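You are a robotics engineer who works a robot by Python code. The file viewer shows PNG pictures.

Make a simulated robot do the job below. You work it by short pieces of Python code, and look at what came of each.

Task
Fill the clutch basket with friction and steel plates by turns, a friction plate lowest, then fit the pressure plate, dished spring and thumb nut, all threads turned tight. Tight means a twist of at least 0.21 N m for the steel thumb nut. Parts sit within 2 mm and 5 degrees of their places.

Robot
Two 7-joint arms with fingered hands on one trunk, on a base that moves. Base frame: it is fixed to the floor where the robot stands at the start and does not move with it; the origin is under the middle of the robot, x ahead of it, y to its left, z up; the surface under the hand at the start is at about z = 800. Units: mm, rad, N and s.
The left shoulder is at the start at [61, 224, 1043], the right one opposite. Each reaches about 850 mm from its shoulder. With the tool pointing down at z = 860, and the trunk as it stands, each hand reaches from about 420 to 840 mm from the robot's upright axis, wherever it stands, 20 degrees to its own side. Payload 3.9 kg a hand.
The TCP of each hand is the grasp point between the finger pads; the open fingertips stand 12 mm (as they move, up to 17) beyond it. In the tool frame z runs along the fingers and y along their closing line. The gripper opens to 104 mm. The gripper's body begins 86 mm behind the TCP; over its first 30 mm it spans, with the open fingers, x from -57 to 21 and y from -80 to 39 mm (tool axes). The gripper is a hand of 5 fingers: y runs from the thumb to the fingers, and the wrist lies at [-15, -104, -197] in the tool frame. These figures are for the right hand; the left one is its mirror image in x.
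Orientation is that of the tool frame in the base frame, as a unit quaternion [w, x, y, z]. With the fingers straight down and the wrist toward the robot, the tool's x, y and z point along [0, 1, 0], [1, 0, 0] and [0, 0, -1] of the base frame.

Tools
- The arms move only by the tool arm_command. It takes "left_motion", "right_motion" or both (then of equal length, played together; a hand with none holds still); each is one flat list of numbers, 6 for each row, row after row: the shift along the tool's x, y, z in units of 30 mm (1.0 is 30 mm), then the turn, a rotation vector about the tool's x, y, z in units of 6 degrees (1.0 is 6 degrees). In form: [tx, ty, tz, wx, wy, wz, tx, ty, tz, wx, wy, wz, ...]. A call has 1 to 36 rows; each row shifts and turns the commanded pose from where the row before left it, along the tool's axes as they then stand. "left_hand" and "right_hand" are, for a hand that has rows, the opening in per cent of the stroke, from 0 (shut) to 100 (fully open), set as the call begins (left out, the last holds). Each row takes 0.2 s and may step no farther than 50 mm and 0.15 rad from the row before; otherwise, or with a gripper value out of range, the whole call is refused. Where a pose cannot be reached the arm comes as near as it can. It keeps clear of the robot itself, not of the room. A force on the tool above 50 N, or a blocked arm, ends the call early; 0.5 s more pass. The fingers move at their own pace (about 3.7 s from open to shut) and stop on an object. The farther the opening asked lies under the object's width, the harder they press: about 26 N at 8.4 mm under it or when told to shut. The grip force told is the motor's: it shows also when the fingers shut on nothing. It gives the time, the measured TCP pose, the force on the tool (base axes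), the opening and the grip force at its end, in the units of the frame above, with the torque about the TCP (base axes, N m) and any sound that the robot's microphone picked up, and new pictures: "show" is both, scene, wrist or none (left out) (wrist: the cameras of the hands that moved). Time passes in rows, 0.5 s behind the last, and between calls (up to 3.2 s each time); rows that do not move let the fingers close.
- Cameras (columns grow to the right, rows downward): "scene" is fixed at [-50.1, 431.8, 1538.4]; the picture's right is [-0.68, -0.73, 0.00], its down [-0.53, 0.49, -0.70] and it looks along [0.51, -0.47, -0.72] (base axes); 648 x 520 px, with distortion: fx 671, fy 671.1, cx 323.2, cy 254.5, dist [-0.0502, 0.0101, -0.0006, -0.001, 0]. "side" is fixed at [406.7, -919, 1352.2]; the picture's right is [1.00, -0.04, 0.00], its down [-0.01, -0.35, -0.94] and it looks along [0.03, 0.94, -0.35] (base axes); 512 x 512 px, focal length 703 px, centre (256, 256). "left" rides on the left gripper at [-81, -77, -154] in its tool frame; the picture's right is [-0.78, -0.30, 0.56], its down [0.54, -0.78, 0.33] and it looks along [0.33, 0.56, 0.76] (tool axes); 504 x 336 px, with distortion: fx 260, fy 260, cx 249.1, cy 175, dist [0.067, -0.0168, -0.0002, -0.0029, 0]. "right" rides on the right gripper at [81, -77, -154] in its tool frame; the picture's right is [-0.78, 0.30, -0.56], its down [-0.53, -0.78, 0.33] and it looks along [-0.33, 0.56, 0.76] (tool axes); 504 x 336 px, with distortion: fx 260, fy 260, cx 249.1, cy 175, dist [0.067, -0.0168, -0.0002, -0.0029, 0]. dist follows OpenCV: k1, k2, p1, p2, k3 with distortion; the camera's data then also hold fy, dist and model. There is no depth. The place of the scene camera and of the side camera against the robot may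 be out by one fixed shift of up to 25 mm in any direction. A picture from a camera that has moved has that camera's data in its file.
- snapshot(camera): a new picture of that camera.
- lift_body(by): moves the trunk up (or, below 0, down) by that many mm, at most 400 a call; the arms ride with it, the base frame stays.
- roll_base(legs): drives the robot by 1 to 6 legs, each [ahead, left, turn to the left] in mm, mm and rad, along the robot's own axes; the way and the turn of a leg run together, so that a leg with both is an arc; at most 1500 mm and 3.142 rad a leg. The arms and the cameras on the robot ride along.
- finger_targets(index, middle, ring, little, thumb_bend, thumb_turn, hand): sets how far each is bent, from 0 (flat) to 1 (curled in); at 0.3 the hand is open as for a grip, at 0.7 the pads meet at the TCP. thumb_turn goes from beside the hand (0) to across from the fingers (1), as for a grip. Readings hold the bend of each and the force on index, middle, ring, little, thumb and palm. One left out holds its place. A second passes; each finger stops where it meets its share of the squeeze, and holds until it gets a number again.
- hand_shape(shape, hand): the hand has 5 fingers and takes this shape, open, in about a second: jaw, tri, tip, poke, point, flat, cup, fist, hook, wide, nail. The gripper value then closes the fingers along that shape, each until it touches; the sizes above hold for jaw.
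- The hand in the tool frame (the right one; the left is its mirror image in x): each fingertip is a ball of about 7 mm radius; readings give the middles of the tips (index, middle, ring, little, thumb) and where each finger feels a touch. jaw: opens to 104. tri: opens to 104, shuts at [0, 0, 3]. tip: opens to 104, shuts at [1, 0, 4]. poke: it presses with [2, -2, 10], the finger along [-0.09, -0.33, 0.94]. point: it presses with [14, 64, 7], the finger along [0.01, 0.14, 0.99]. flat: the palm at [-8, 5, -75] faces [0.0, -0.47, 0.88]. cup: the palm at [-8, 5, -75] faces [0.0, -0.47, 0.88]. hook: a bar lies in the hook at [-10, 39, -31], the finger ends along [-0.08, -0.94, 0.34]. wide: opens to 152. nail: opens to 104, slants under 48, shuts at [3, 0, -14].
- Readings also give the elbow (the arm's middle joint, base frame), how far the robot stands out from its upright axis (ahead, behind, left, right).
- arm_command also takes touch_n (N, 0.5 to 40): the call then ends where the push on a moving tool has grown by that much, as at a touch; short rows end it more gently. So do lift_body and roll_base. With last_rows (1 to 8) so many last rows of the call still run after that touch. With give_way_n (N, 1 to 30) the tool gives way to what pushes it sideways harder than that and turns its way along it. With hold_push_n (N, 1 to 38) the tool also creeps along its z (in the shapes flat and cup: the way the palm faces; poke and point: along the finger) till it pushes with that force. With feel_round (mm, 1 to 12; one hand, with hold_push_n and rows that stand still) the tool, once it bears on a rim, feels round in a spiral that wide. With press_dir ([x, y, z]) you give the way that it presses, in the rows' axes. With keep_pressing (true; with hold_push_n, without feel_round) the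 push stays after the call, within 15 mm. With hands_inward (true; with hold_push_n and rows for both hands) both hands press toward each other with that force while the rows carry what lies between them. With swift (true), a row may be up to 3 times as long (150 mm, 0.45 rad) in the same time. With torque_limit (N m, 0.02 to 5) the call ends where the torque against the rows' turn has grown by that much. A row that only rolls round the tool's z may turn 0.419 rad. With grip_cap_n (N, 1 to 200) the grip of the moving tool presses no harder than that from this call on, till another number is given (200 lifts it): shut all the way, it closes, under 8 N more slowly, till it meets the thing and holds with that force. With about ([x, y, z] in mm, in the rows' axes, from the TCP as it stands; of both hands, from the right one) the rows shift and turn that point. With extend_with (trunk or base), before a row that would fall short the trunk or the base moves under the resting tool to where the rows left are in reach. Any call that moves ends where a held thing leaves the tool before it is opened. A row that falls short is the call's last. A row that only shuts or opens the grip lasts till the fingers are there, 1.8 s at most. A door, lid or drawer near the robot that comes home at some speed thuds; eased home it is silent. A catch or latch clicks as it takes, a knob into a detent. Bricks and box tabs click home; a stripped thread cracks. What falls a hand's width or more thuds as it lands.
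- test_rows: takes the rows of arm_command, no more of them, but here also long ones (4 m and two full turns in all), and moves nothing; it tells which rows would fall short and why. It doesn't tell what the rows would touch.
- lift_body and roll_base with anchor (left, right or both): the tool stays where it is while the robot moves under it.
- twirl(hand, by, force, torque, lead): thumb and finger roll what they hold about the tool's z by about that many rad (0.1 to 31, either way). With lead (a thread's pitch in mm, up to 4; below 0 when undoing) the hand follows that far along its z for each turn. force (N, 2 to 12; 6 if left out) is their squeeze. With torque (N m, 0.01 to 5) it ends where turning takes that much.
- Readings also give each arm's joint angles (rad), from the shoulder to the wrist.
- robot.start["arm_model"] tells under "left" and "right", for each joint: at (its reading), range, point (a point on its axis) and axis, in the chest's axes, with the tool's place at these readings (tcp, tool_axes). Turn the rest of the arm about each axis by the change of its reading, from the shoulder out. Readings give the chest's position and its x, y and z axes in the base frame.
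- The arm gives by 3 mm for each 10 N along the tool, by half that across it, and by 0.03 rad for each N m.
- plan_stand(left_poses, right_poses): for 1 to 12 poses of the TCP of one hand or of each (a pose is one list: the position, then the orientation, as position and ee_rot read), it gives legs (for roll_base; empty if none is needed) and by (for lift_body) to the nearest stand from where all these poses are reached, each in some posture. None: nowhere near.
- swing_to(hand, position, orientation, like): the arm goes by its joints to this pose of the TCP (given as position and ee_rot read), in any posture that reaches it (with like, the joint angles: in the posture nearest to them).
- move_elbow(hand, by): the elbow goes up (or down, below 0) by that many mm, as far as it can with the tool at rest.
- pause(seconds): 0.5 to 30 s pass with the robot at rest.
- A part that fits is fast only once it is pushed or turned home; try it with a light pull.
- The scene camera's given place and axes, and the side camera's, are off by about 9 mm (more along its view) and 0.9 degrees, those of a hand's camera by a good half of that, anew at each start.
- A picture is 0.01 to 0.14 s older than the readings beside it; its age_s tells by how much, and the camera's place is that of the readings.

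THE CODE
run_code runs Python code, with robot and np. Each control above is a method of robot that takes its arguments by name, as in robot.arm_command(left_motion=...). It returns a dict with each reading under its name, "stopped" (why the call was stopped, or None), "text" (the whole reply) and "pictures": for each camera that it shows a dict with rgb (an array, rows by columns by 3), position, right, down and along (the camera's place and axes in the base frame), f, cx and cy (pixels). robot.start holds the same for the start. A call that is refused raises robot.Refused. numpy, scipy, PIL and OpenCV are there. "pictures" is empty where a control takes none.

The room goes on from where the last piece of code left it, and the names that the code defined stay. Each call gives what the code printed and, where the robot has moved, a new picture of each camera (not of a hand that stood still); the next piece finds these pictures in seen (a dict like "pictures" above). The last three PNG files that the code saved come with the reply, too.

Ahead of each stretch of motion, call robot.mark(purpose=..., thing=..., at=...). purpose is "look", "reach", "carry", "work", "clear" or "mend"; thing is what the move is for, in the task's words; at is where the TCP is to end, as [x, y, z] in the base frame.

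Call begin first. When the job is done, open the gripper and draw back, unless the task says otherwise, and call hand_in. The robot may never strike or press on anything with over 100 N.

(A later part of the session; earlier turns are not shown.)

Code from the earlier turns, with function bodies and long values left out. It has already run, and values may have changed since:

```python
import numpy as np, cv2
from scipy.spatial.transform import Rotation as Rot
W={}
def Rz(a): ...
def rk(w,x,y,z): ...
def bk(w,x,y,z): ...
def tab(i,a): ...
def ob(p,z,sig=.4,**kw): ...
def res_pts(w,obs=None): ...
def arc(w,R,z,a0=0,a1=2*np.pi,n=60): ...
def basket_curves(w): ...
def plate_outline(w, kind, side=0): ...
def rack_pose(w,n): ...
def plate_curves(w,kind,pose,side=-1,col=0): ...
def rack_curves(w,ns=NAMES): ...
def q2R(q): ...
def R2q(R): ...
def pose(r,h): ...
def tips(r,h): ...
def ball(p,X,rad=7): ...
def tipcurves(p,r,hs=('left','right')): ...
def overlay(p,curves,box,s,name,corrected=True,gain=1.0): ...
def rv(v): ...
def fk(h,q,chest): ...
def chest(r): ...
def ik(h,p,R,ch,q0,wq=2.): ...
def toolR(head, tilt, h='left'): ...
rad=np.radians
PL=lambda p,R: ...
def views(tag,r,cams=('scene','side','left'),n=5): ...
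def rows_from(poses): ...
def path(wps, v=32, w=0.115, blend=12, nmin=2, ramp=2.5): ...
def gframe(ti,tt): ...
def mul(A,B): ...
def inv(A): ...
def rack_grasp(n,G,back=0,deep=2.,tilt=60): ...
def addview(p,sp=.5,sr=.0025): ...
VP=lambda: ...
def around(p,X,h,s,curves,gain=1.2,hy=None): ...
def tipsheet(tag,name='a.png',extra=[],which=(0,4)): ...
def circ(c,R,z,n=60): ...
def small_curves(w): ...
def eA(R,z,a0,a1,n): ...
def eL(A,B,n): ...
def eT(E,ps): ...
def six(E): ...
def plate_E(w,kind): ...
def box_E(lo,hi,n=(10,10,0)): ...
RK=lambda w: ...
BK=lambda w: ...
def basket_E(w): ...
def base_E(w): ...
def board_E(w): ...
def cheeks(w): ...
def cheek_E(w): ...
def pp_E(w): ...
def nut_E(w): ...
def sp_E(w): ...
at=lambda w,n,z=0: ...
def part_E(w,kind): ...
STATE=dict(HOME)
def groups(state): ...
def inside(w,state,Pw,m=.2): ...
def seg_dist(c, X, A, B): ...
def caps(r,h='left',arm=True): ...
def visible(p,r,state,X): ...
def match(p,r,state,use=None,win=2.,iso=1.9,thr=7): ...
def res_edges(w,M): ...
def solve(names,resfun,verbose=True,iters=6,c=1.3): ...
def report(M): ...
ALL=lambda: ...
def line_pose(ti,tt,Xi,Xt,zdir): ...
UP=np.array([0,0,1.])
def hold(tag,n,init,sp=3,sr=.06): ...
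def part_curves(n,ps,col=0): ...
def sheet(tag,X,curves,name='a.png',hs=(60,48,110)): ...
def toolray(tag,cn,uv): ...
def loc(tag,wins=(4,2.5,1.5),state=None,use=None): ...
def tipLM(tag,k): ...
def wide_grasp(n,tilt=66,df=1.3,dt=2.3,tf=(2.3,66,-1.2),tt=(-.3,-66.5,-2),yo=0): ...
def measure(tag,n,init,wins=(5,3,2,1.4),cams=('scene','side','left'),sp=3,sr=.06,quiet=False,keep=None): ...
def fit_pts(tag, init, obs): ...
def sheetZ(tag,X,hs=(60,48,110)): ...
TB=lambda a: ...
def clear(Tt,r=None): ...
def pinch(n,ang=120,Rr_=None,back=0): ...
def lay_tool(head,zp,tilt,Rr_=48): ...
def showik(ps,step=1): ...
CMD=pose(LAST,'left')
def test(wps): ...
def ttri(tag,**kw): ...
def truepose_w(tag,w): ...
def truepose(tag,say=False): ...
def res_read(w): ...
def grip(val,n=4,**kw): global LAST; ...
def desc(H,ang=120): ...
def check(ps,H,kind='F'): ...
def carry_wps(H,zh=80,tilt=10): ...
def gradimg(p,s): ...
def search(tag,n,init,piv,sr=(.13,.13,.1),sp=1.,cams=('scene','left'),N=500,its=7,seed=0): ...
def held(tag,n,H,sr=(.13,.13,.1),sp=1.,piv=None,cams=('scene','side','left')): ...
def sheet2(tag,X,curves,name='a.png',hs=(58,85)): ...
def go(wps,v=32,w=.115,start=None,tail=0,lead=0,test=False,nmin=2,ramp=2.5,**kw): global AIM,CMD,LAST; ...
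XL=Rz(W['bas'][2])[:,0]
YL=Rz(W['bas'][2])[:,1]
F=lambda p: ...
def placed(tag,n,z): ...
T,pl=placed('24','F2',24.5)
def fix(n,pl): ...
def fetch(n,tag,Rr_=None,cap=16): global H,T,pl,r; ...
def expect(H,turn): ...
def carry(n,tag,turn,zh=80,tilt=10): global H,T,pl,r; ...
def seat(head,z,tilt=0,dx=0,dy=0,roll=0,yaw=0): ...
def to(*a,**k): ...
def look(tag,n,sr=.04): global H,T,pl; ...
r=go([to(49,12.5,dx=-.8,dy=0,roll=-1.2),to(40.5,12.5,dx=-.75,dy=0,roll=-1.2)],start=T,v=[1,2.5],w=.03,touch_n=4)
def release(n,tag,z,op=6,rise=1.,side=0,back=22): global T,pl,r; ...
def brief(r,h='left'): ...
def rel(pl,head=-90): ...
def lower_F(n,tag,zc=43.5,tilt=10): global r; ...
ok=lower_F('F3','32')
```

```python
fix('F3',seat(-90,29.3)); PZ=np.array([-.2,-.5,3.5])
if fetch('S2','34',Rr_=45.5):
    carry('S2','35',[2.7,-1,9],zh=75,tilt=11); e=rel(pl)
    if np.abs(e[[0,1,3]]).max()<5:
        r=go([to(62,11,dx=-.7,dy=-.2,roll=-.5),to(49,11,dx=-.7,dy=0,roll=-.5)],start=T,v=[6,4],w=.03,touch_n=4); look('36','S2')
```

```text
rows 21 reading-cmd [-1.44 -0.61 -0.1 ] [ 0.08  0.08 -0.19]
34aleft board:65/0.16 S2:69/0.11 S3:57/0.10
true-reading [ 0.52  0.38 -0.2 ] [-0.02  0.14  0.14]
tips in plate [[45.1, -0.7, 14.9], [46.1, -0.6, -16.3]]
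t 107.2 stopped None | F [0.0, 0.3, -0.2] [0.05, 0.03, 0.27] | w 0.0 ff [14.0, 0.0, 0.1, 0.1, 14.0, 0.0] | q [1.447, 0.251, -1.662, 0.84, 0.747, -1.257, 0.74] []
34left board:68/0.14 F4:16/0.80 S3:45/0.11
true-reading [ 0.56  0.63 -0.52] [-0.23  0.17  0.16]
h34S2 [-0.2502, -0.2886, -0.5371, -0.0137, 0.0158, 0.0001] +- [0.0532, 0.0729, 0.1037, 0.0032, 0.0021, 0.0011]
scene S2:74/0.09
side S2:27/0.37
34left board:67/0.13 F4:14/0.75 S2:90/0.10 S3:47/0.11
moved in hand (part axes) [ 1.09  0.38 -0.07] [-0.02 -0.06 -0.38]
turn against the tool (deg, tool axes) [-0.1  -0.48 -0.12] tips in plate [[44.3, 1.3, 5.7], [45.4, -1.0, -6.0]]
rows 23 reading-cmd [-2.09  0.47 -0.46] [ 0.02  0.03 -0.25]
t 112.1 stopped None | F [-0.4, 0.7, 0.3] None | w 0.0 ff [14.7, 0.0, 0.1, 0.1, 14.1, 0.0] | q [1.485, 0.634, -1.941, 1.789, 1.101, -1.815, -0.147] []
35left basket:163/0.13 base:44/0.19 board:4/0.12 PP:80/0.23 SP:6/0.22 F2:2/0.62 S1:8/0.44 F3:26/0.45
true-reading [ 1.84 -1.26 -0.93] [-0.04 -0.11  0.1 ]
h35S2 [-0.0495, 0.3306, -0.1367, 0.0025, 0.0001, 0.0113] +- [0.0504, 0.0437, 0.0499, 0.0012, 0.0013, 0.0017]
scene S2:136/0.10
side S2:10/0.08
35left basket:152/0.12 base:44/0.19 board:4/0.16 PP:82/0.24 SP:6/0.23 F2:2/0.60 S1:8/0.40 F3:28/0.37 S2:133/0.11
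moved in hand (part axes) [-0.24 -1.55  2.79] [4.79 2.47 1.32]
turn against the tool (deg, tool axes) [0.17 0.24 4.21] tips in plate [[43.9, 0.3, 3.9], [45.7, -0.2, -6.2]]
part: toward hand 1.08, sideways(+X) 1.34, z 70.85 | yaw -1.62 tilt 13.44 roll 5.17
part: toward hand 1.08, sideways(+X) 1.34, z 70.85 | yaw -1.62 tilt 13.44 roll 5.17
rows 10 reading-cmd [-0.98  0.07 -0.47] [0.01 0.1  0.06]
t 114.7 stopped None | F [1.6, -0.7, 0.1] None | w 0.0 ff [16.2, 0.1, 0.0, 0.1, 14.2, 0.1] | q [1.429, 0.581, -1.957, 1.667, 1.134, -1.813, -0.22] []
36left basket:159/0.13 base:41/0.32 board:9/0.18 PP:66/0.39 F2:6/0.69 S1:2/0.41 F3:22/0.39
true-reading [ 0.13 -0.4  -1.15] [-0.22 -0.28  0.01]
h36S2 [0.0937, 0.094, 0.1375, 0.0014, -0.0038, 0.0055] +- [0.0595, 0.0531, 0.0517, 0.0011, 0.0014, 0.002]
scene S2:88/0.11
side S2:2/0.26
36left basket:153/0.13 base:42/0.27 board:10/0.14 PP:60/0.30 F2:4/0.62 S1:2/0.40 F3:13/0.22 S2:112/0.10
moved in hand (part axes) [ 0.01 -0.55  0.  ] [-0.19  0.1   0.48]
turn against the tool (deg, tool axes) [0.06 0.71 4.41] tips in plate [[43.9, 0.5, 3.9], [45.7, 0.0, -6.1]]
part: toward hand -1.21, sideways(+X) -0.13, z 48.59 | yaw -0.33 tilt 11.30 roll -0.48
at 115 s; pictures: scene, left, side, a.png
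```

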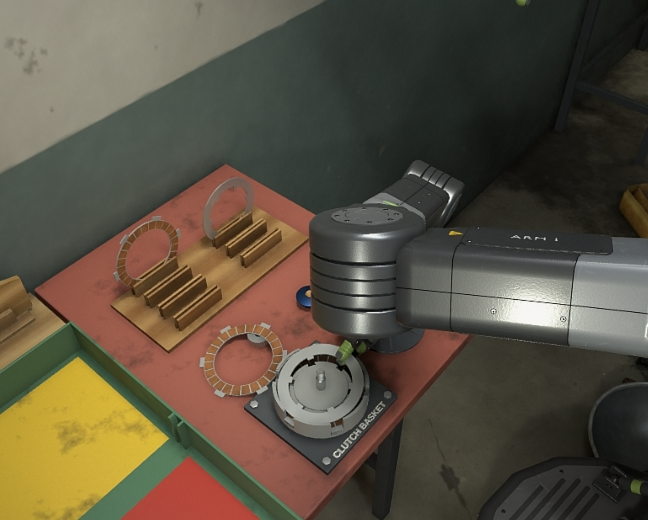

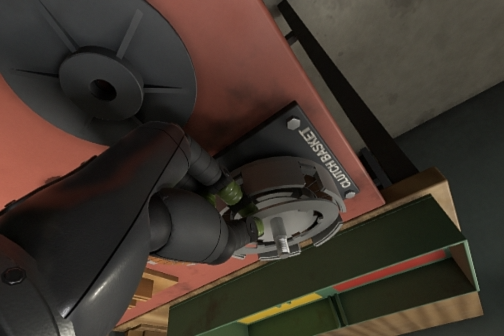

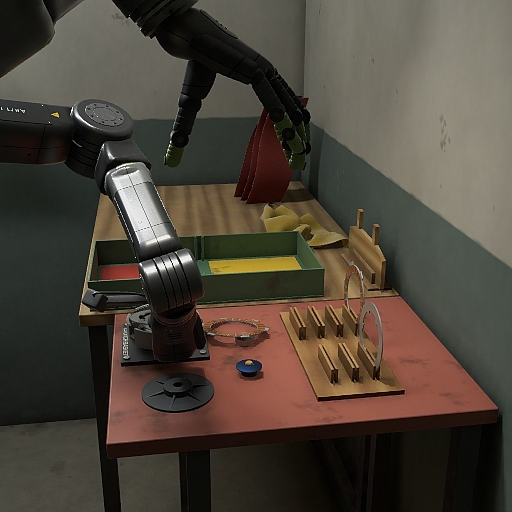

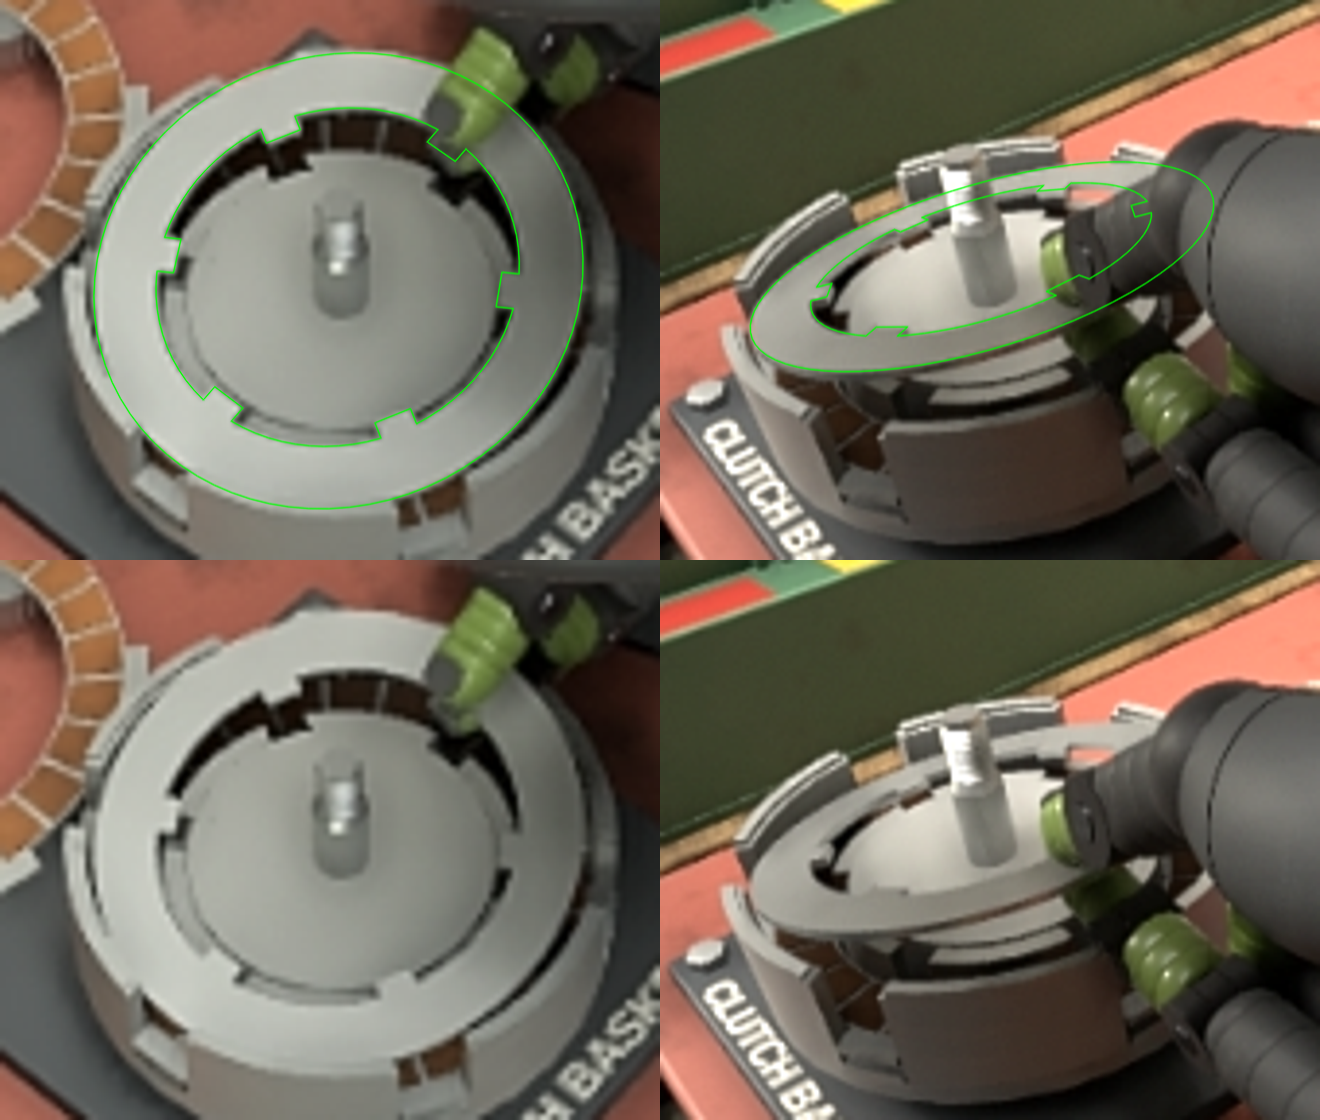

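```python
r=go([to(42,10.8,dx=-.65,dy=.05,roll=.6)],start=T,v=2.2,w=.02,touch_n=4); look('37','S2'); e=rel(pl)
```

```text
rows 6 reading-cmd [-2.77  1.24 -0.27] [-0.17  0.03  0.13]
t 116.1 stopped None | F [0.6, 0.0, -0.1] None | w 0.0 ff [15.9, 0.0, 0.1, 0.1, 14.2, 0.0] | q [1.414, 0.571, -1.96, 1.649, 1.117, -1.805, -0.199] []
37left basket:150/0.10 base:40/0.29 board:9/0.09 PP:63/0.39 F2:6/0.37 F3:12/0.17
true-reading [ 1.85 -0.97 -1.75] [-0.08  0.03 -0.1 ]
h37S2 [-0.2865, 0.1601, 0.1674, 0.0015, -0.0004, 0.004] +- [0.0692, 0.0643, 0.0561, 0.0011, 0.0015, 0.0022]
scene S2:65/0.10
37left basket:137/0.09 base:40/0.29 board:9/0.06 PP:57/0.33 F2:6/0.37 S1:1/1.26 F3:11/0.18 S2:87/0.09
moved in hand (part axes) [ 0.23  0.48 -0.35] [ 0.2  -0.21  0.45]
turn against the tool (deg, tool axes) [0.25 1.17 4.21] tips in plate [[44.4, 0.7, 4.1], [44.8, 0.0, -5.3]]
part: toward hand -1.17, sideways(+X) -0.51, z 41.93 | yaw -0.44 tilt 10.61 roll 0.64
part: toward hand -1.17, sideways(+X) -0.51, z 41.93 | yaw -0.44 tilt 10.61 roll 0.64
at 116 s; pictures: scene, left, side, a.png
```

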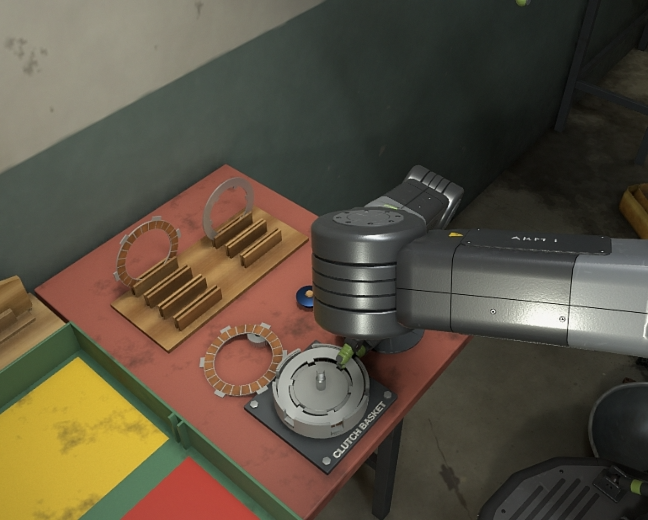

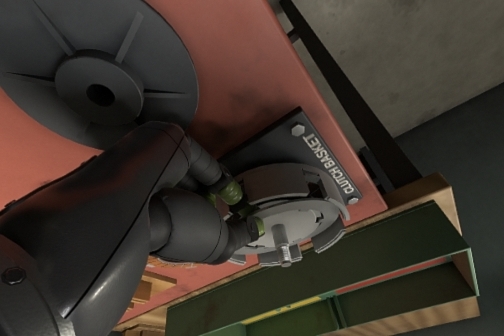

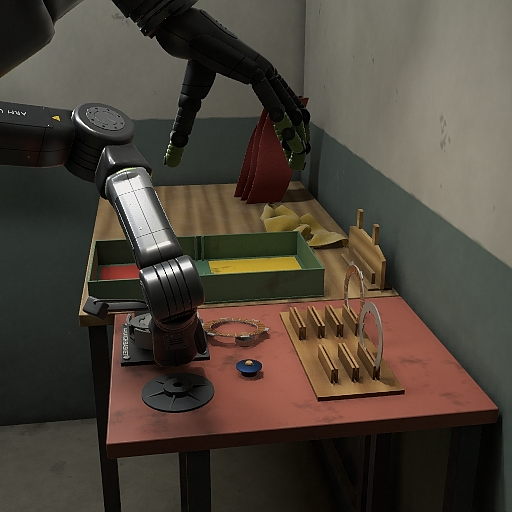

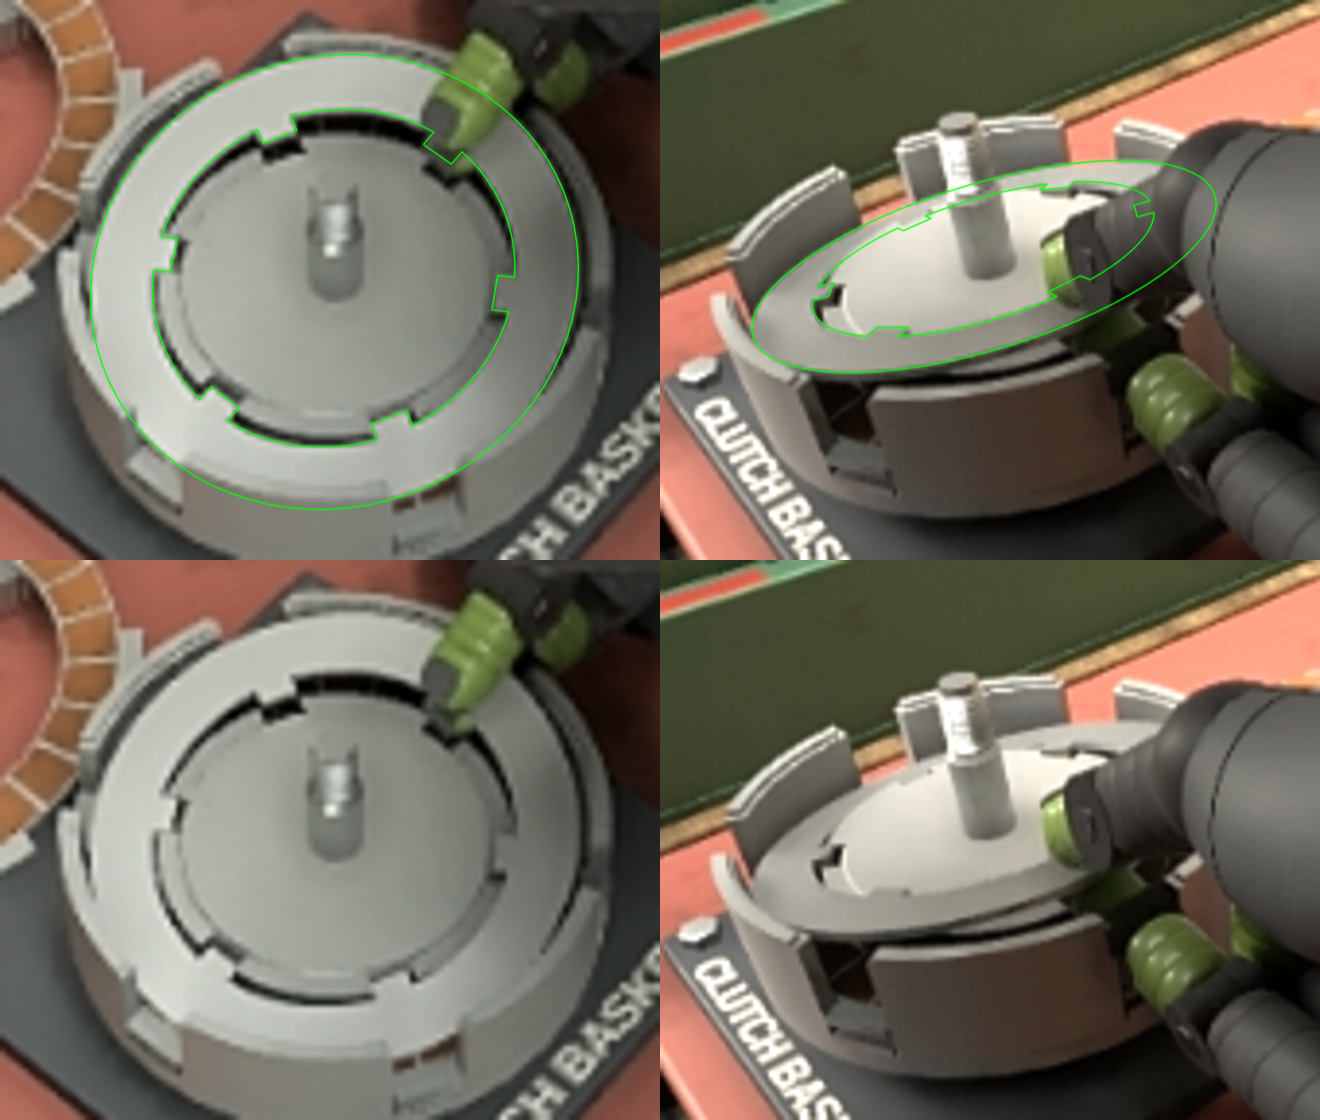

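```python
def release2(n,tag,z,op=5,rise=2.2,side=0,back=24,pull=.4):
    global T,pl,r
    out=(CMD[0]-back*YL+rise*UP+side*XL,CMD[1])
    robot.mark(purpose='clear',thing='steel plate' if n[0]=='S' else 'friction plate',at=F(out[0]))
    r=go([(CMD[0]-pull*YL+rise*UP+side*XL,CMD[1]),out],v=[max(rise,1)/3.5,5],left_hand=op); brief(r); views(tag,r)
    T,pl=placed(tag,n,z)
release2('S2','38',31.6,side=.5)
```

```text
rows 11 reading-cmd [-2.7  -0.61 -0.17] [ 0.    0.03 -0.02]
t 119.4 stopped None | F [-0.1, -0.4, -0.7] None | w 4.3 ff [0.0, 0.0, 0.0, 0.0, 0.1, 0.1] | q [1.426, 0.504, -1.962, 1.625, 1.159, -1.822, -0.169] []
38left basket:196/0.12 base:45/0.24 board:15/0.16 F4:4/0.68 PP:69/0.17 F1:4/0.42 F2:8/0.70 F3:22/0.56
true-reading [ 1.33 -0.66 -0.64] [-0.2   0.02  0.05]
h38S2 [-0.0796, 0.5514, 0.257, 0.0016, -0.0053, 0.001] +- [0.0742, 0.0712, 0.0847, 0.0022, 0.0023, 0.0031]
scene S2:77/0.07
38left basket:202/0.13 base:46/0.26 board:15/0.12 F4:3/0.61 PP:63/0.15 F1:3/0.43 F2:8/0.69 F3:17/0.53 S2:33/0.10
part: toward hand -0.56, sideways(+X) -0.01, z 31.86 | yaw 0.06 tilt -0.06 roll 0.31
at 119 s; pictures: scene, left, side, a.png
```

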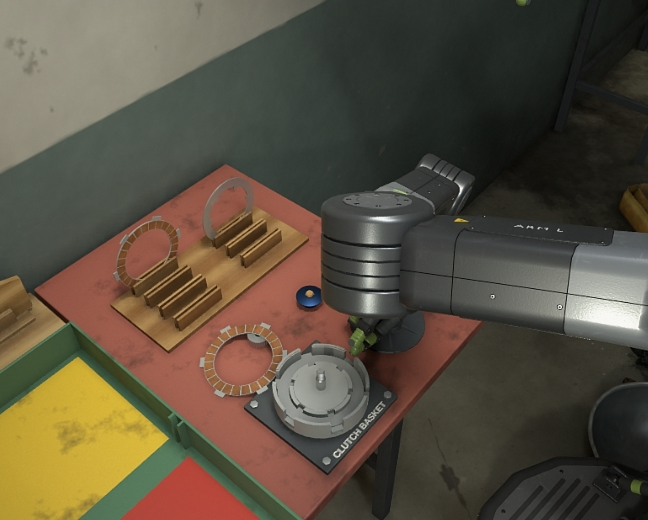

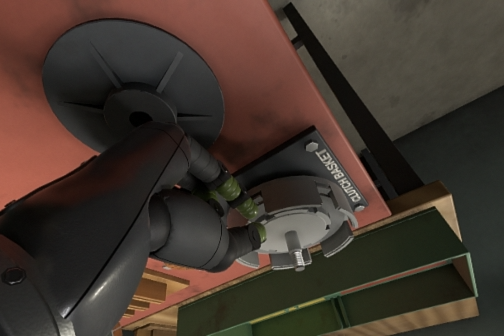

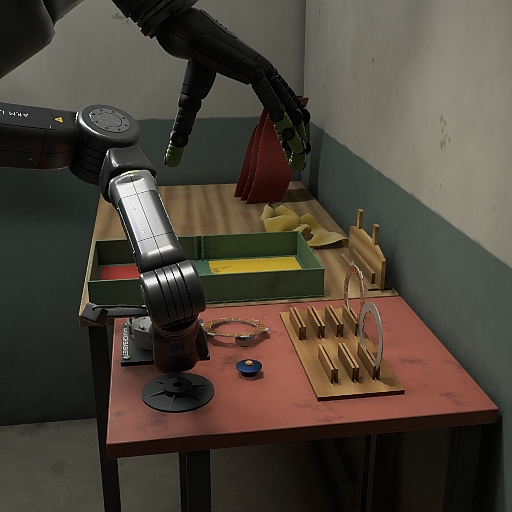

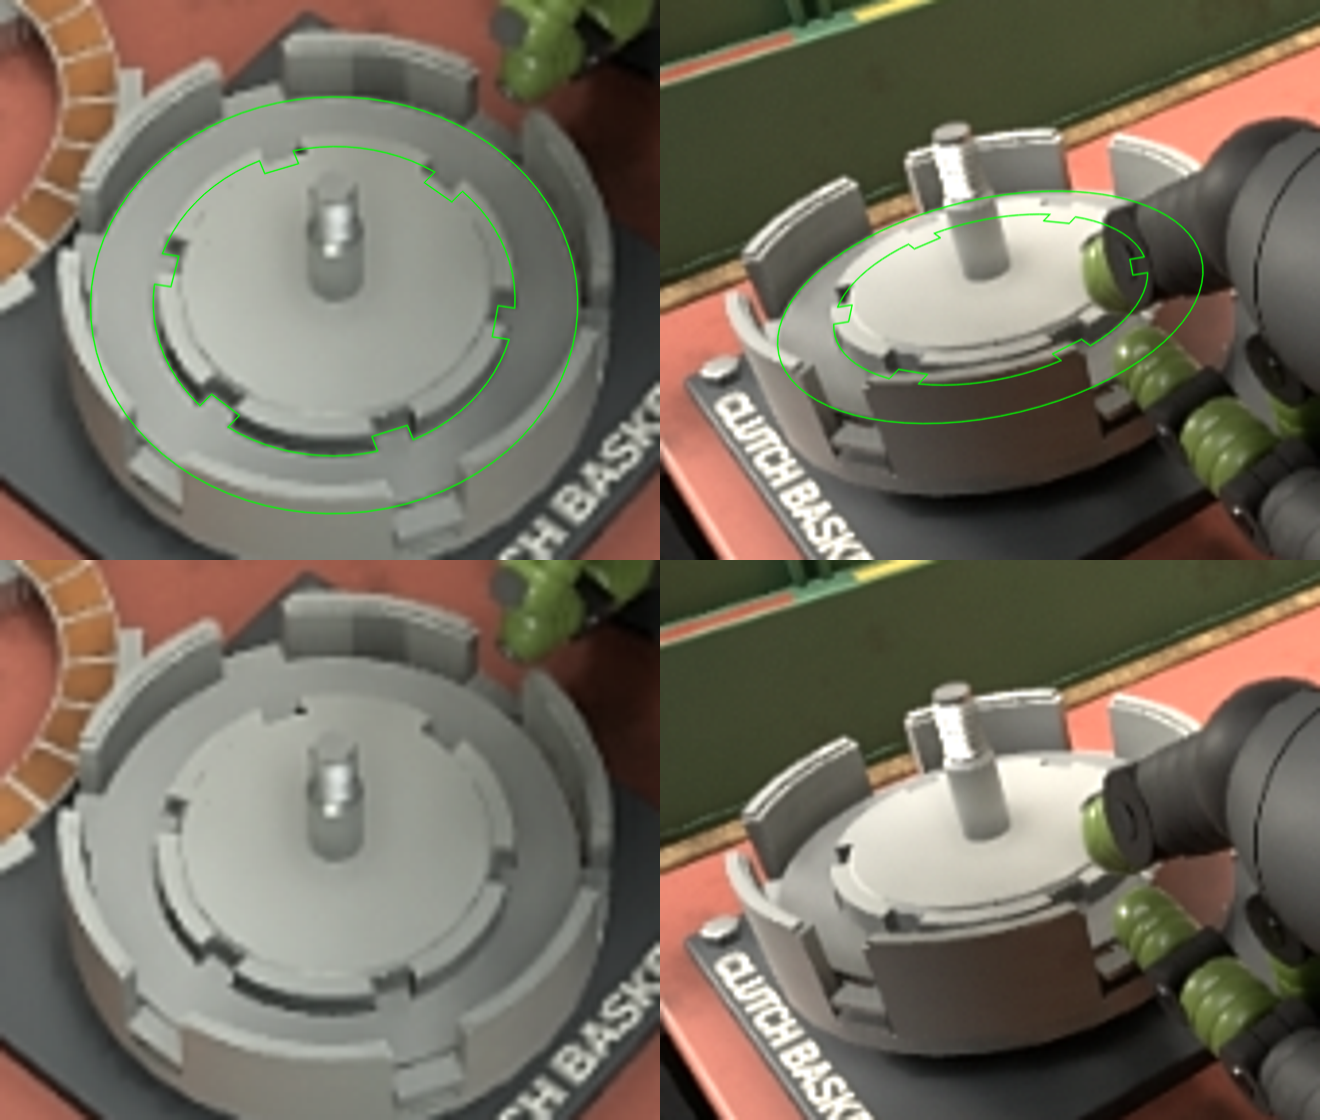

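```python
fix('S2',seat(-90,31.7,dx=-.5)); STATE.pop('S1'); PZ=np.array([-.4,-.5,3.5])
_pinch=pinch
def pinch(n,ang=120,Rr_=None,back=0):
    p,R=_pinch(n,ang,Rr_,back); R2=R@rv(np.radians([-5,0,-3])); return p+R@PZ-R2@PZ,R2
print(robot.test_rows(left_motion=rows_from([CMD,(CMD[0]+40*UP,CMD[1]),pinch('F4',back=30),pinch('F4')]))['text'])
if fetch('F4','39'):
    carry('F4','40',[4,0,8],zh=74); e=rel(pl)
```

```text
every row is in reach
left fingertips at the last pose, as now bent (base frame): [[633.0, 155.0, 904.0], [620.0, 135.0, 954.0], [613.0, 145.0, 968.0], [611.0, 152.0, 979.0], [614.0, 153.0, 905.0]]
rows 22 reading-cmd [-1.16  0.73 -1.22] [ 0.03  0.09 -0.07]
39aleft board:20/0.27 F4:113/0.30 S3:128/0.09
true-reading [ 0.43 -0.52 -0.48] [-0.01  0.    0.11]
tips in plate [[49.6, -1.7, 14.7], [48.5, 1.2, -16.2]]
t 126.4 stopped None | F [0.4, 0.9, -0.1] [0.07, -0.22, -0.12] | w 0.3 ff [13.9, 0.1, 0.0, 0.0, 14.0, 0.1] | q [1.431, 0.445, -1.634, 0.731, 0.721, -0.984, 0.599] []
39left board:22/0.21 S3:128/0.10
true-reading [ 0.5  -0.75 -0.54] [-0.02  0.02  0.06]
h39F4 [-0.0677, -0.0486, -0.0581, 0.0137, -0.0043, 0.001] +- [0.0731, 0.0882, 0.102, 0.0023, 0.0017, 0.001]
scene F4:84/0.28
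side F4:54/0.20
39left board:20/0.18 F4:139/0.21 S3:130/0.09
moved in hand (part axes) [ 0.62  0.8  -0.22] [ 0.25  0.31 -0.3 ]
turn against the tool (deg, tool axes) [ 4.59 -0.33  2.72] tips in plate [[48.3, 1.1, 5.0], [48.8, -0.2, -6.9]]
rows 24 reading-cmd [-1.92 -0.04  0.69] [ 0.06  0.03 -0.18]
t 131.9 stopped None | F [-0.3, 0.5, 0.2] None | w 0.0 ff [14.4, 0.1, 0.0, 0.0, 13.9, 0.1] | q [1.496, 0.621, -1.946, 1.766, 1.136, -1.808, -0.155] []
40left basket:164/0.12 base:48/0.20 board:3/0.18 PP:80/0.23 F2:2/0.82 F3:9/0.49 S2:30/0.14
true-reading [ 1.56 -0.09 -0.96] [-0.04 -0.04  0.05]
h40F4 [0.3397, -0.4885, 0.3259, -0.0052, -0.0008, -0.002] +- [0.056, 0.0589, 0.0521, 0.0011, 0.0011, 0.0012]
scene F4:113/0.41
side F4:12/0.38
40left basket:161/0.12 base:45/0.16 board:3/0.05 PP:80/0.22 F2:2/0.82 F3:9/0.49 S2:31/0.11 F4:195/0.27
moved in hand (part axes) [ 0.22  0.28 -0.26] [ 3.48 -0.04 -0.96]
turn against the tool (deg, tool axes) [ 4.1  -0.83  4.49] tips in plate [[48.0, 1.5, 5.3], [48.6, 0.6, -6.6]]
part: toward hand 0.18, sideways(+X) -0.55, z 73.99 | yaw 0.79 tilt 10.00 roll 3.37
part: toward hand 0.18, sideways(+X) -0.55, z 73.99 | yaw 0.79 tilt 10.00 roll 3.37
at 132 s; pictures: scene, left, side, a.png
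```

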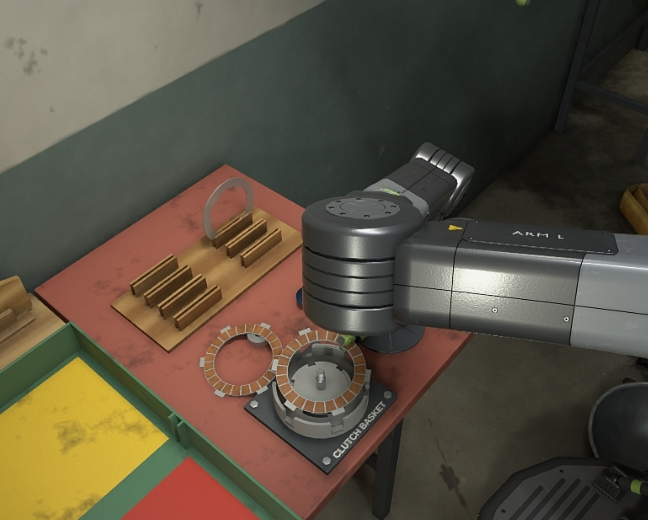

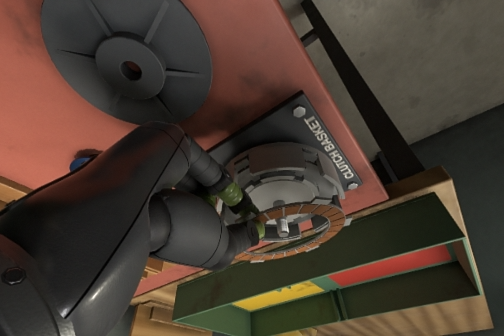

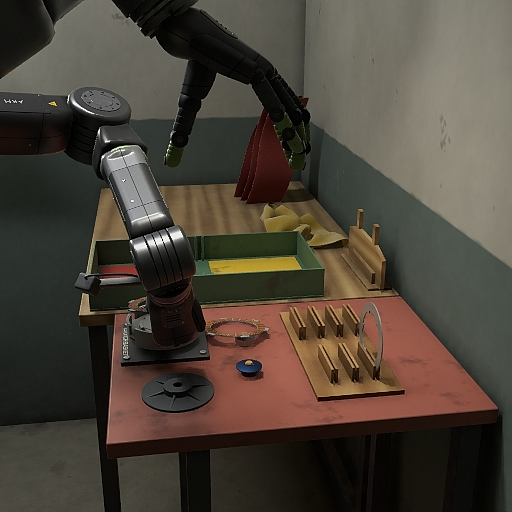

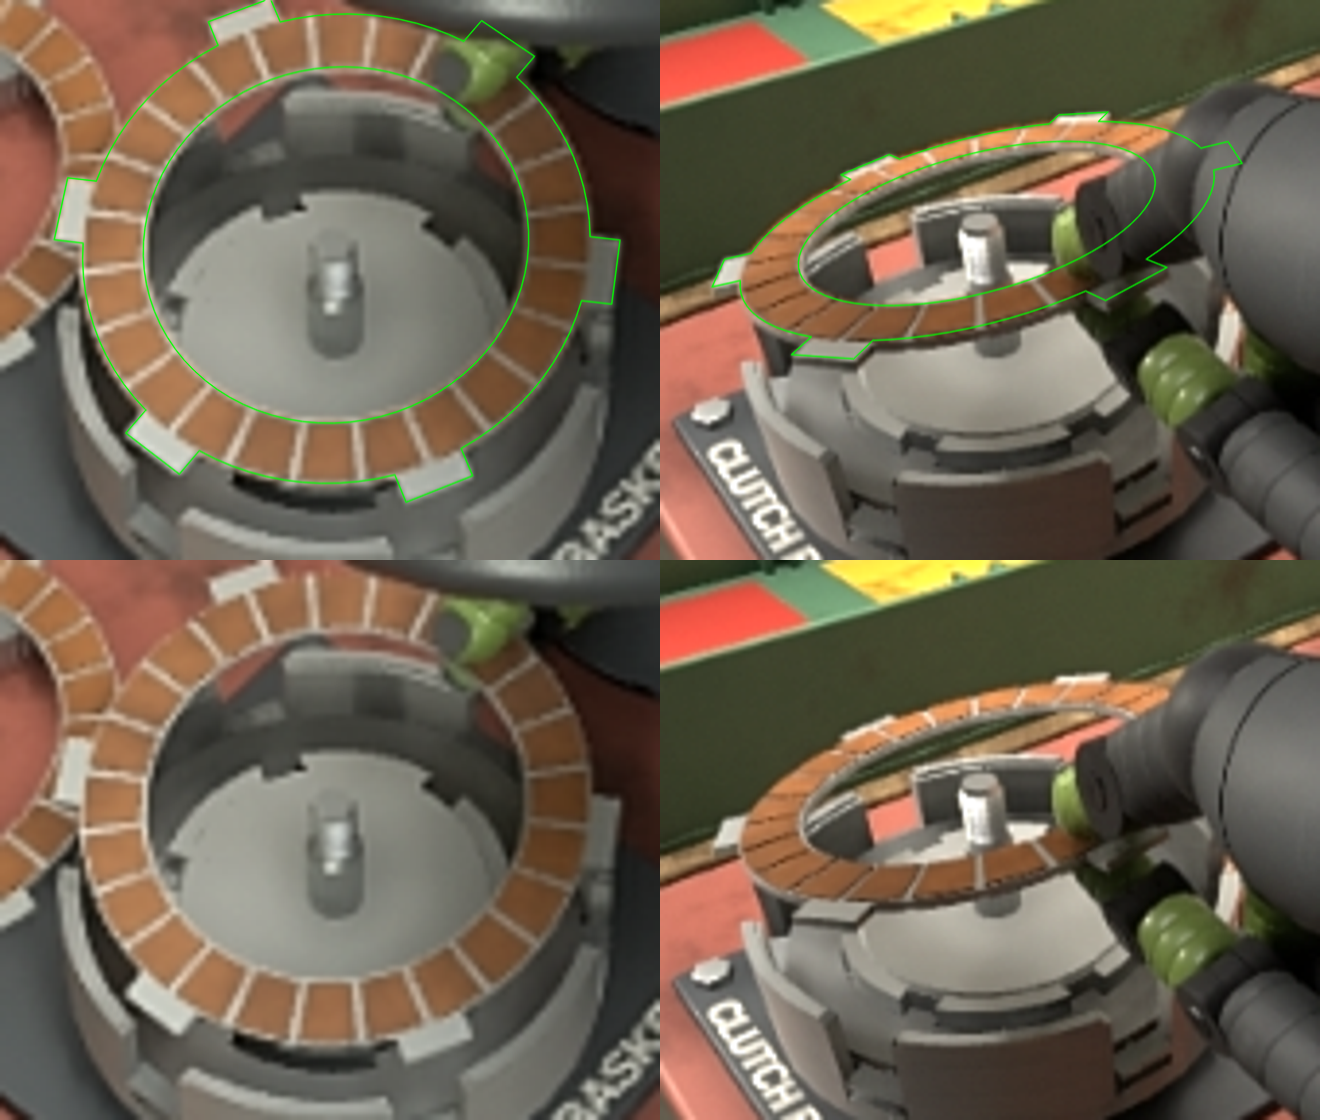

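```python
ok=lower_F('F4','41',zc=45); print(ok)
if ok: release2('F4','42',34.0,rise=1.8,back=22)
```

```text
rows 5 reading-cmd [-1.69 -0.98  1.3 ] [-0.19 -0.17 -0.04]
t 133.1 stopped None | F [0.6, 0.3, -0.2] None | w 0.0 ff [14.3, 0.1, 0.0, 0.0, 13.9, 0.1] | q [1.47, 0.609, -1.95, 1.73, 1.148, -1.787, -0.208] []
41aleft basket:141/0.15 base:41/0.19 board:15/0.12 PP:76/0.28 F2:5/1.01 F3:8/0.70 S2:26/0.08
true-reading [ 1.07  0.14 -1.75] [ 0.   -0.03  0.1 ]
h41aF4 [0.5952, -0.2148, 0.086, -0.001, -0.0005, 0.0019] +- [0.057, 0.0569, 0.0551, 0.0011, 0.0012, 0.0012]
scene F4:109/0.33
side F4:13/0.45
41aleft basket:135/0.12 base:40/0.22 board:15/0.13 PP:75/0.26 F2:4/0.88 F3:8/0.68 S2:25/0.06 F4:190/0.30
moved in hand (part axes) [-0.25 -0.5   0.2 ] [-0.13 -0.15  0.07]
turn against the tool (deg, tool axes) [ 4.25 -0.76  4.63] tips in plate [[48.3, 2.0, 5.0], [48.8, 1.0, -7.0]]
part: toward hand 0.49, sideways(+X) 0.03, z 60.89 | yaw 0.09 tilt 10.08 roll 0.03
part: toward hand 0.49, sideways(+X) 0.03, z 60.89 | yaw 0.09 tilt 10.08 roll 0.03
rows 8 reading-cmd [-2.25  1.   -0.04] [0.12 0.16 0.19]
t 135.4 stopped None | F [1.0, 0.1, -0.4] None | w 0.0 ff [14.9, 0.0, 0.0, 0.0, 13.9, 0.0] | q [1.438, 0.595, -1.96, 1.696, 1.127, -1.765, -0.209] []
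41bleft basket:158/0.14 base:43/0.23 board:20/0.15 PP:74/0.31 F1:17/0.57 F2:4/0.47 F3:13/0.28 S2:12/0.27
true-reading [ 1.43 -1.5  -1.3 ] [-0.13 -0.06 -0.09]
h41bF4 [0.3219, -0.6056, 0.2923, 0.0006, -0.0026, -0.0022] +- [0.0659, 0.0801, 0.06, 0.0011, 0.0013, 0.0015]
scene F4:66/0.28
side F4:6/0.36
41bleft basket:145/0.12 base:43/0.24 board:20/0.14 PP:70/0.27 F1:17/0.47 F2:4/0.46 F3:12/0.23 S2:12/0.26 F4:130/0.22
moved in hand (part axes) [ 0.34  0.17 -0.04] [0.54 0.17 0.16]
turn against the tool (deg, tool axes) [ 4.07 -0.59  4.1 ] tips in plate [[48.0, 1.7, 5.2], [49.5, 0.7, -7.3]]
part: toward hand -0.06, sideways(+X) -0.47, z 44.42 | yaw -0.02 tilt 9.94 roll 0.25
part: toward hand -0.06, sideways(+X) -0.47, z 44.42 | yaw -0.02 tilt 9.94 roll 0.25
True
rows 11 reading-cmd [-1.14 -1.17 -0.04] [0.12 0.16 0.19]
t 138.9 stopped None | F [-0.3, 0.4, -0.4] None | w 7.3 ff [0.1, 0.0, 0.1, 0.0, 0.1, 0.0] | q [1.436, 0.532, -1.958, 1.667, 1.157, -1.777, -0.183] []
42left basket:211/0.13 base:48/0.24 board:21/0.04 PP:51/0.34 F1:37/0.44 F2:6/0.28 F3:4/0.05 S2:16/0.32
true-reading [-0.15  0.35 -1.38] [-0.12 -0.07 -0.09]
h42F4 [-0.1104, -0.0304, 0.192, 0.0042, -0.0002, 0.0011] +- [0.0767, 0.0748, 0.0669, 0.0017, 0.0016, 0.0017]
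scene F4:93/0.22
side F4:5/0.21
42left basket:209/0.13 base:45/0.21 board:21/0.05 PP:50/0.31 F1:38/0.35 F2:6/0.29 F3:4/0.05 S2:13/0.26 F4:65/0.21
part: toward hand 0.02, sideways(+X) -0.11, z 34.19 | yaw 0.06 tilt -0.24 roll 0.04
at 139 s; pictures: scene, left, side, a.png
```

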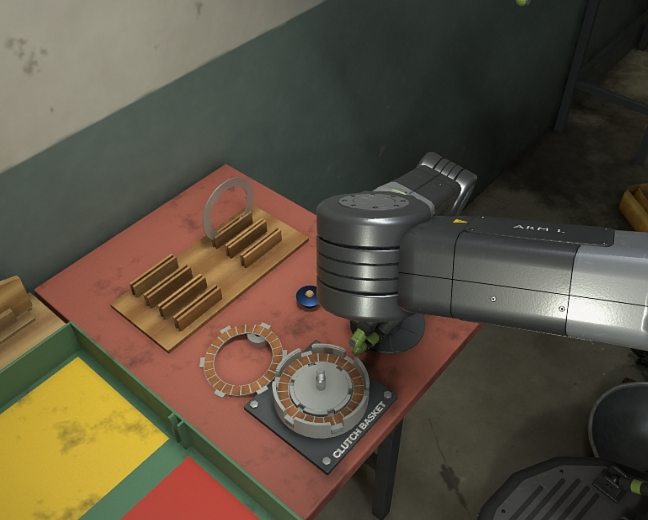

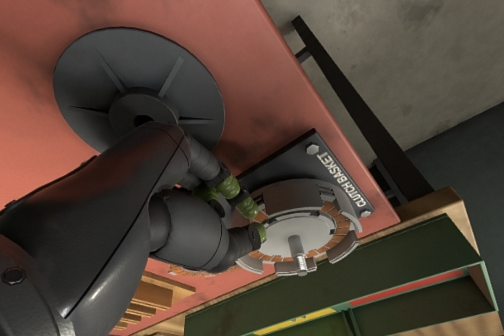

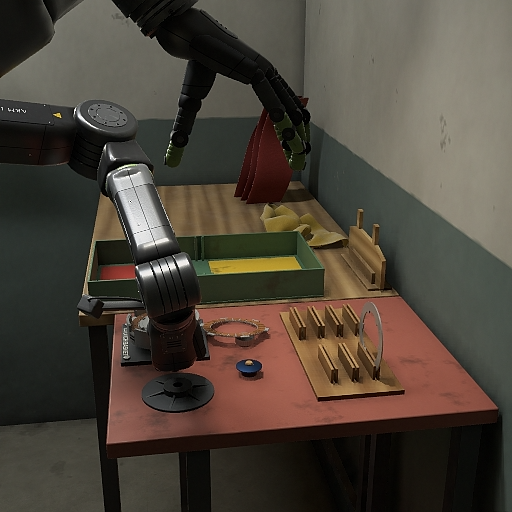

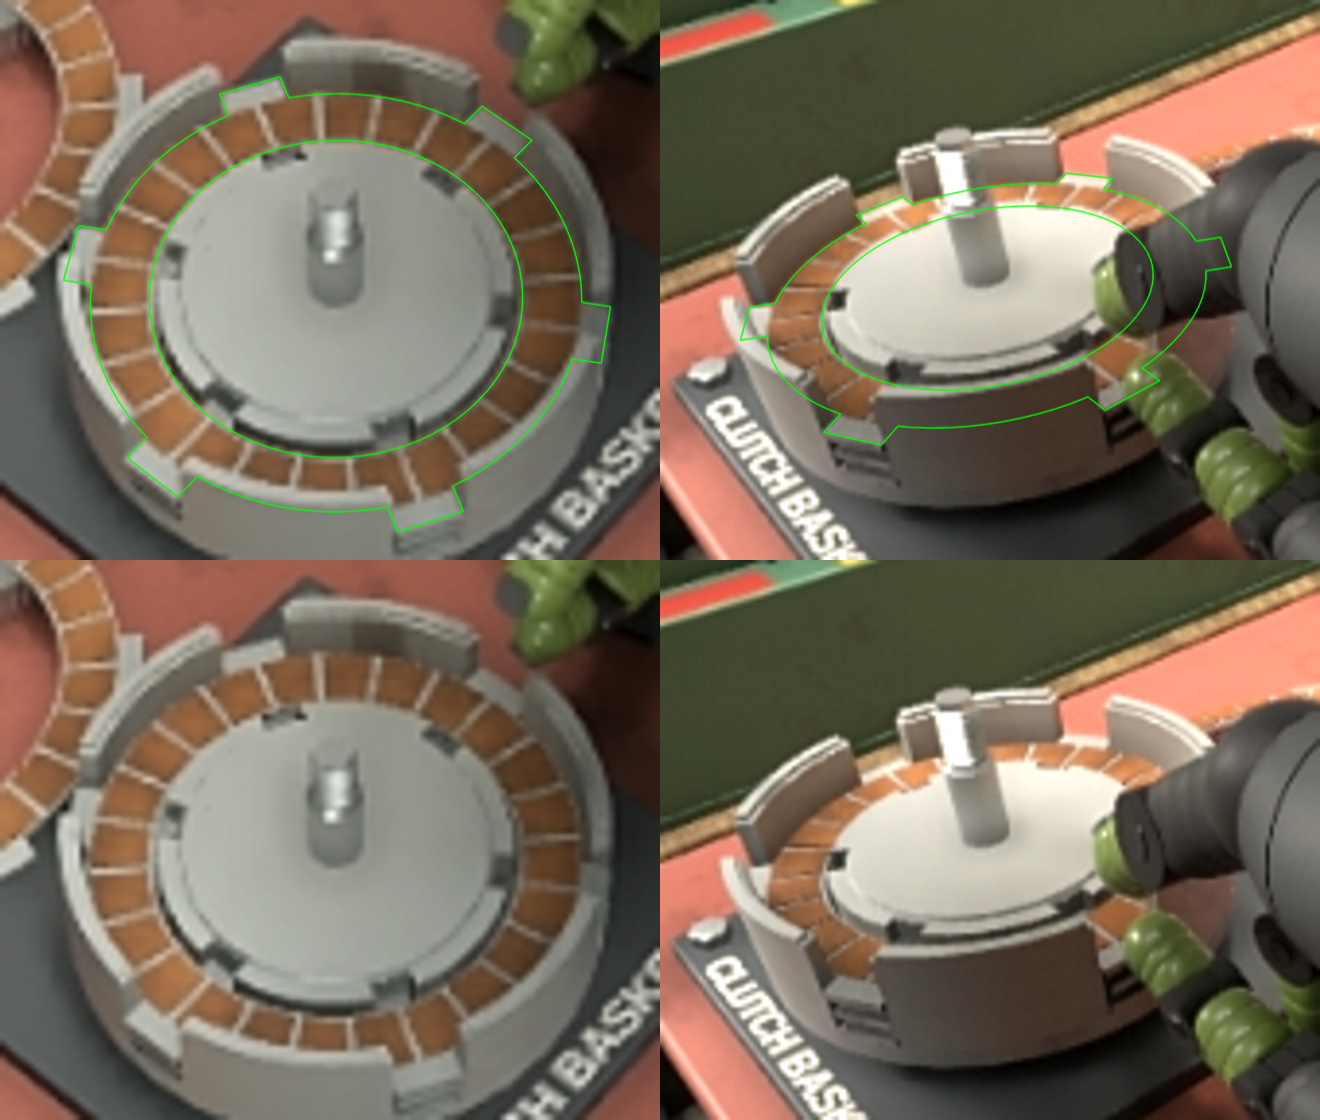

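```python
fix('F4',seat(-90,34.1)); PZ=np.array([-.5,-.5,3.5])
print(robot.test_rows(left_motion=rows_from([CMD,(CMD[0]+40*UP,CMD[1]),pinch('S3',back=30),pinch('S3')]))['text'])
if fetch('S3','43',Rr_=47.5):
    carry('S3','44',[1.5,0,6],zh=75,tilt=11); e=rel(pl)
    if np.abs(e[[0,1,3]]).max()<5:
        r=go([to(62,11,dx=-1,dy=.2),to(51,11,dx=-1,dy=.2)],start=T,v=[6,4],w=.03,touch_n=4); look('45','S3')
```

```text
every row is in reach
left fingertips at the last pose, as now bent (base frame): [[634.0, 12.0, 897.0], [619.0, -6.0, 947.0], [614.0, 3.0, 962.0], [611.0, 9.0, 972.0], [614.0, 11.0, 898.0]]
rows 22 reading-cmd [-2.9  -0.38 -2.48] [ 0.13 -0.12 -0.19]
43aleft board:51/0.16 S3:84/0.11
true-reading [2.55 0.21 0.05] [-0.03  0.15  0.06]
tips in plate [[46.6, 0.7, 16.1], [44.8, 1.7, -14.9]]
t 146.2 stopped None | F [0.4, -0.5, 0.1] [-0.32, 0.01, 0.03] | w 0.0 ff [14.8, 0.0, 0.1, 0.1, 15.2, 0.1] | q [1.415, 0.185, -1.62, 0.689, 0.632, -1.155, 0.756] []
43left board:54/0.17
true-reading [ 2.31 -0.05 -0.24] [-0.04  0.12  0.05]
h43S3 [0.0346, -0.3221, -0.2034, 0.0038, 0.0044, 0.0016] +- [0.0905, 0.087, 0.1178, 0.0032, 0.0023, 0.0015]
scene S3:80/0.08
side S3:35/0.18
43left board:54/0.16 S3:99/0.12
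moved in hand (part axes) [0.22 0.05 0.43] [-0.24 -0.13 -0.05]
turn against the tool (deg, tool axes) [ 5.19 -0.15  3.12] tips in plate [[46.3, 1.9, 5.9], [45.7, -0.5, -6.0]]
rows 24 reading-cmd [-0.53  0.49 -2.11] [-0.16 -0.09  0.08]
t 152.2 stopped None | F [-0.4, 0.0, -0.2] None | w 0.0 ff [15.0, 0.1, 0.0, 0.1, 14.5, 0.0] | q [1.513, 0.604, -1.983, 1.745, 1.171, -1.803, -0.171] []
44left basket:159/0.16 base:43/0.20 PP:81/0.28 SP:2/0.59 F2:1/0.85 F3:1/0.73 S2:18/0.32 F4:39/0.38
true-reading [-0.   -0.29 -0.65] [-0.04  0.01  0.06]
h44S3 [-0.2008, 0.0209, -0.0685, 0.0026, -0.0005, -0.0064] +- [0.059, 0.05, 0.05, 0.0011, 0.0014, 0.002]
scene S3:127/0.13
side S3:1/0.05
44left basket:162/0.16 base:43/0.23 PP:81/0.25 SP:2/0.60 F2:1/0.87 F3:1/0.70 S2:17/0.24 F4:42/0.31 S3:134/0.12
moved in hand (part axes) [-0.5  -1.51  0.86] [-4.75  0.57  1.31]
turn against the tool (deg, tool axes) [ 0.86  1.22 10.77] tips in plate [[47.5, 1.6, 5.9], [48.4, 1.2, -5.9]]
part: toward hand -0.56, sideways(+X) 0.90, z 71.14 | yaw -1.24 tilt 11.82 roll -4.37
part: toward hand -0.56, sideways(+X) 0.90, z 71.14 | yaw -1.24 tilt 11.82 roll -4.37
rows 9 reading-cmd [-1.58  1.72  0.56] [-0.15  0.25 -0.37]
t 154.4 stopped None | F [0.4, 0.2, -0.6] None | w 0.0 ff [15.2, 0.1, 0.0, 0.1, 14.6, 0.0] | q [1.471, 0.585, -2.0, 1.723, 1.108, -1.787, -0.089] []
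45left basket:138/0.13 base:47/0.18 PP:73/0.33 F2:7/0.41 F3:11/0.27 S2:4/0.47 F4:26/0.38
true-reading [ 0.53 -2.06 -2.17] [0.08 0.02 0.04]
h45S3 [-0.044, 0.0602, 0.3978, 0.0016, -0.0052, 0.0087] +- [0.0548, 0.0457, 0.0508, 0.001, 0.0016, 0.0018]
scene S3:119/0.12
45left basket:144/0.12 base:46/0.17 PP:73/0.26 F2:6/0.28 F3:11/0.26 S2:4/0.45 F4:20/0.31 S3:102/0.14
moved in hand (part axes) [0.07 0.52 0.29] [ 1.18  0.4  -0.49]
turn against the tool (deg, tool axes) [0.5  0.7  9.59] tips in plate [[47.4, 1.6, 5.9], [48.2, 1.4, -5.7]]
part: toward hand -0.53, sideways(+X) -0.58, z 51.99 | yaw 0.09 tilt 11.26 roll 0.72
at 154 s; pictures: scene, left, side, a.png
```

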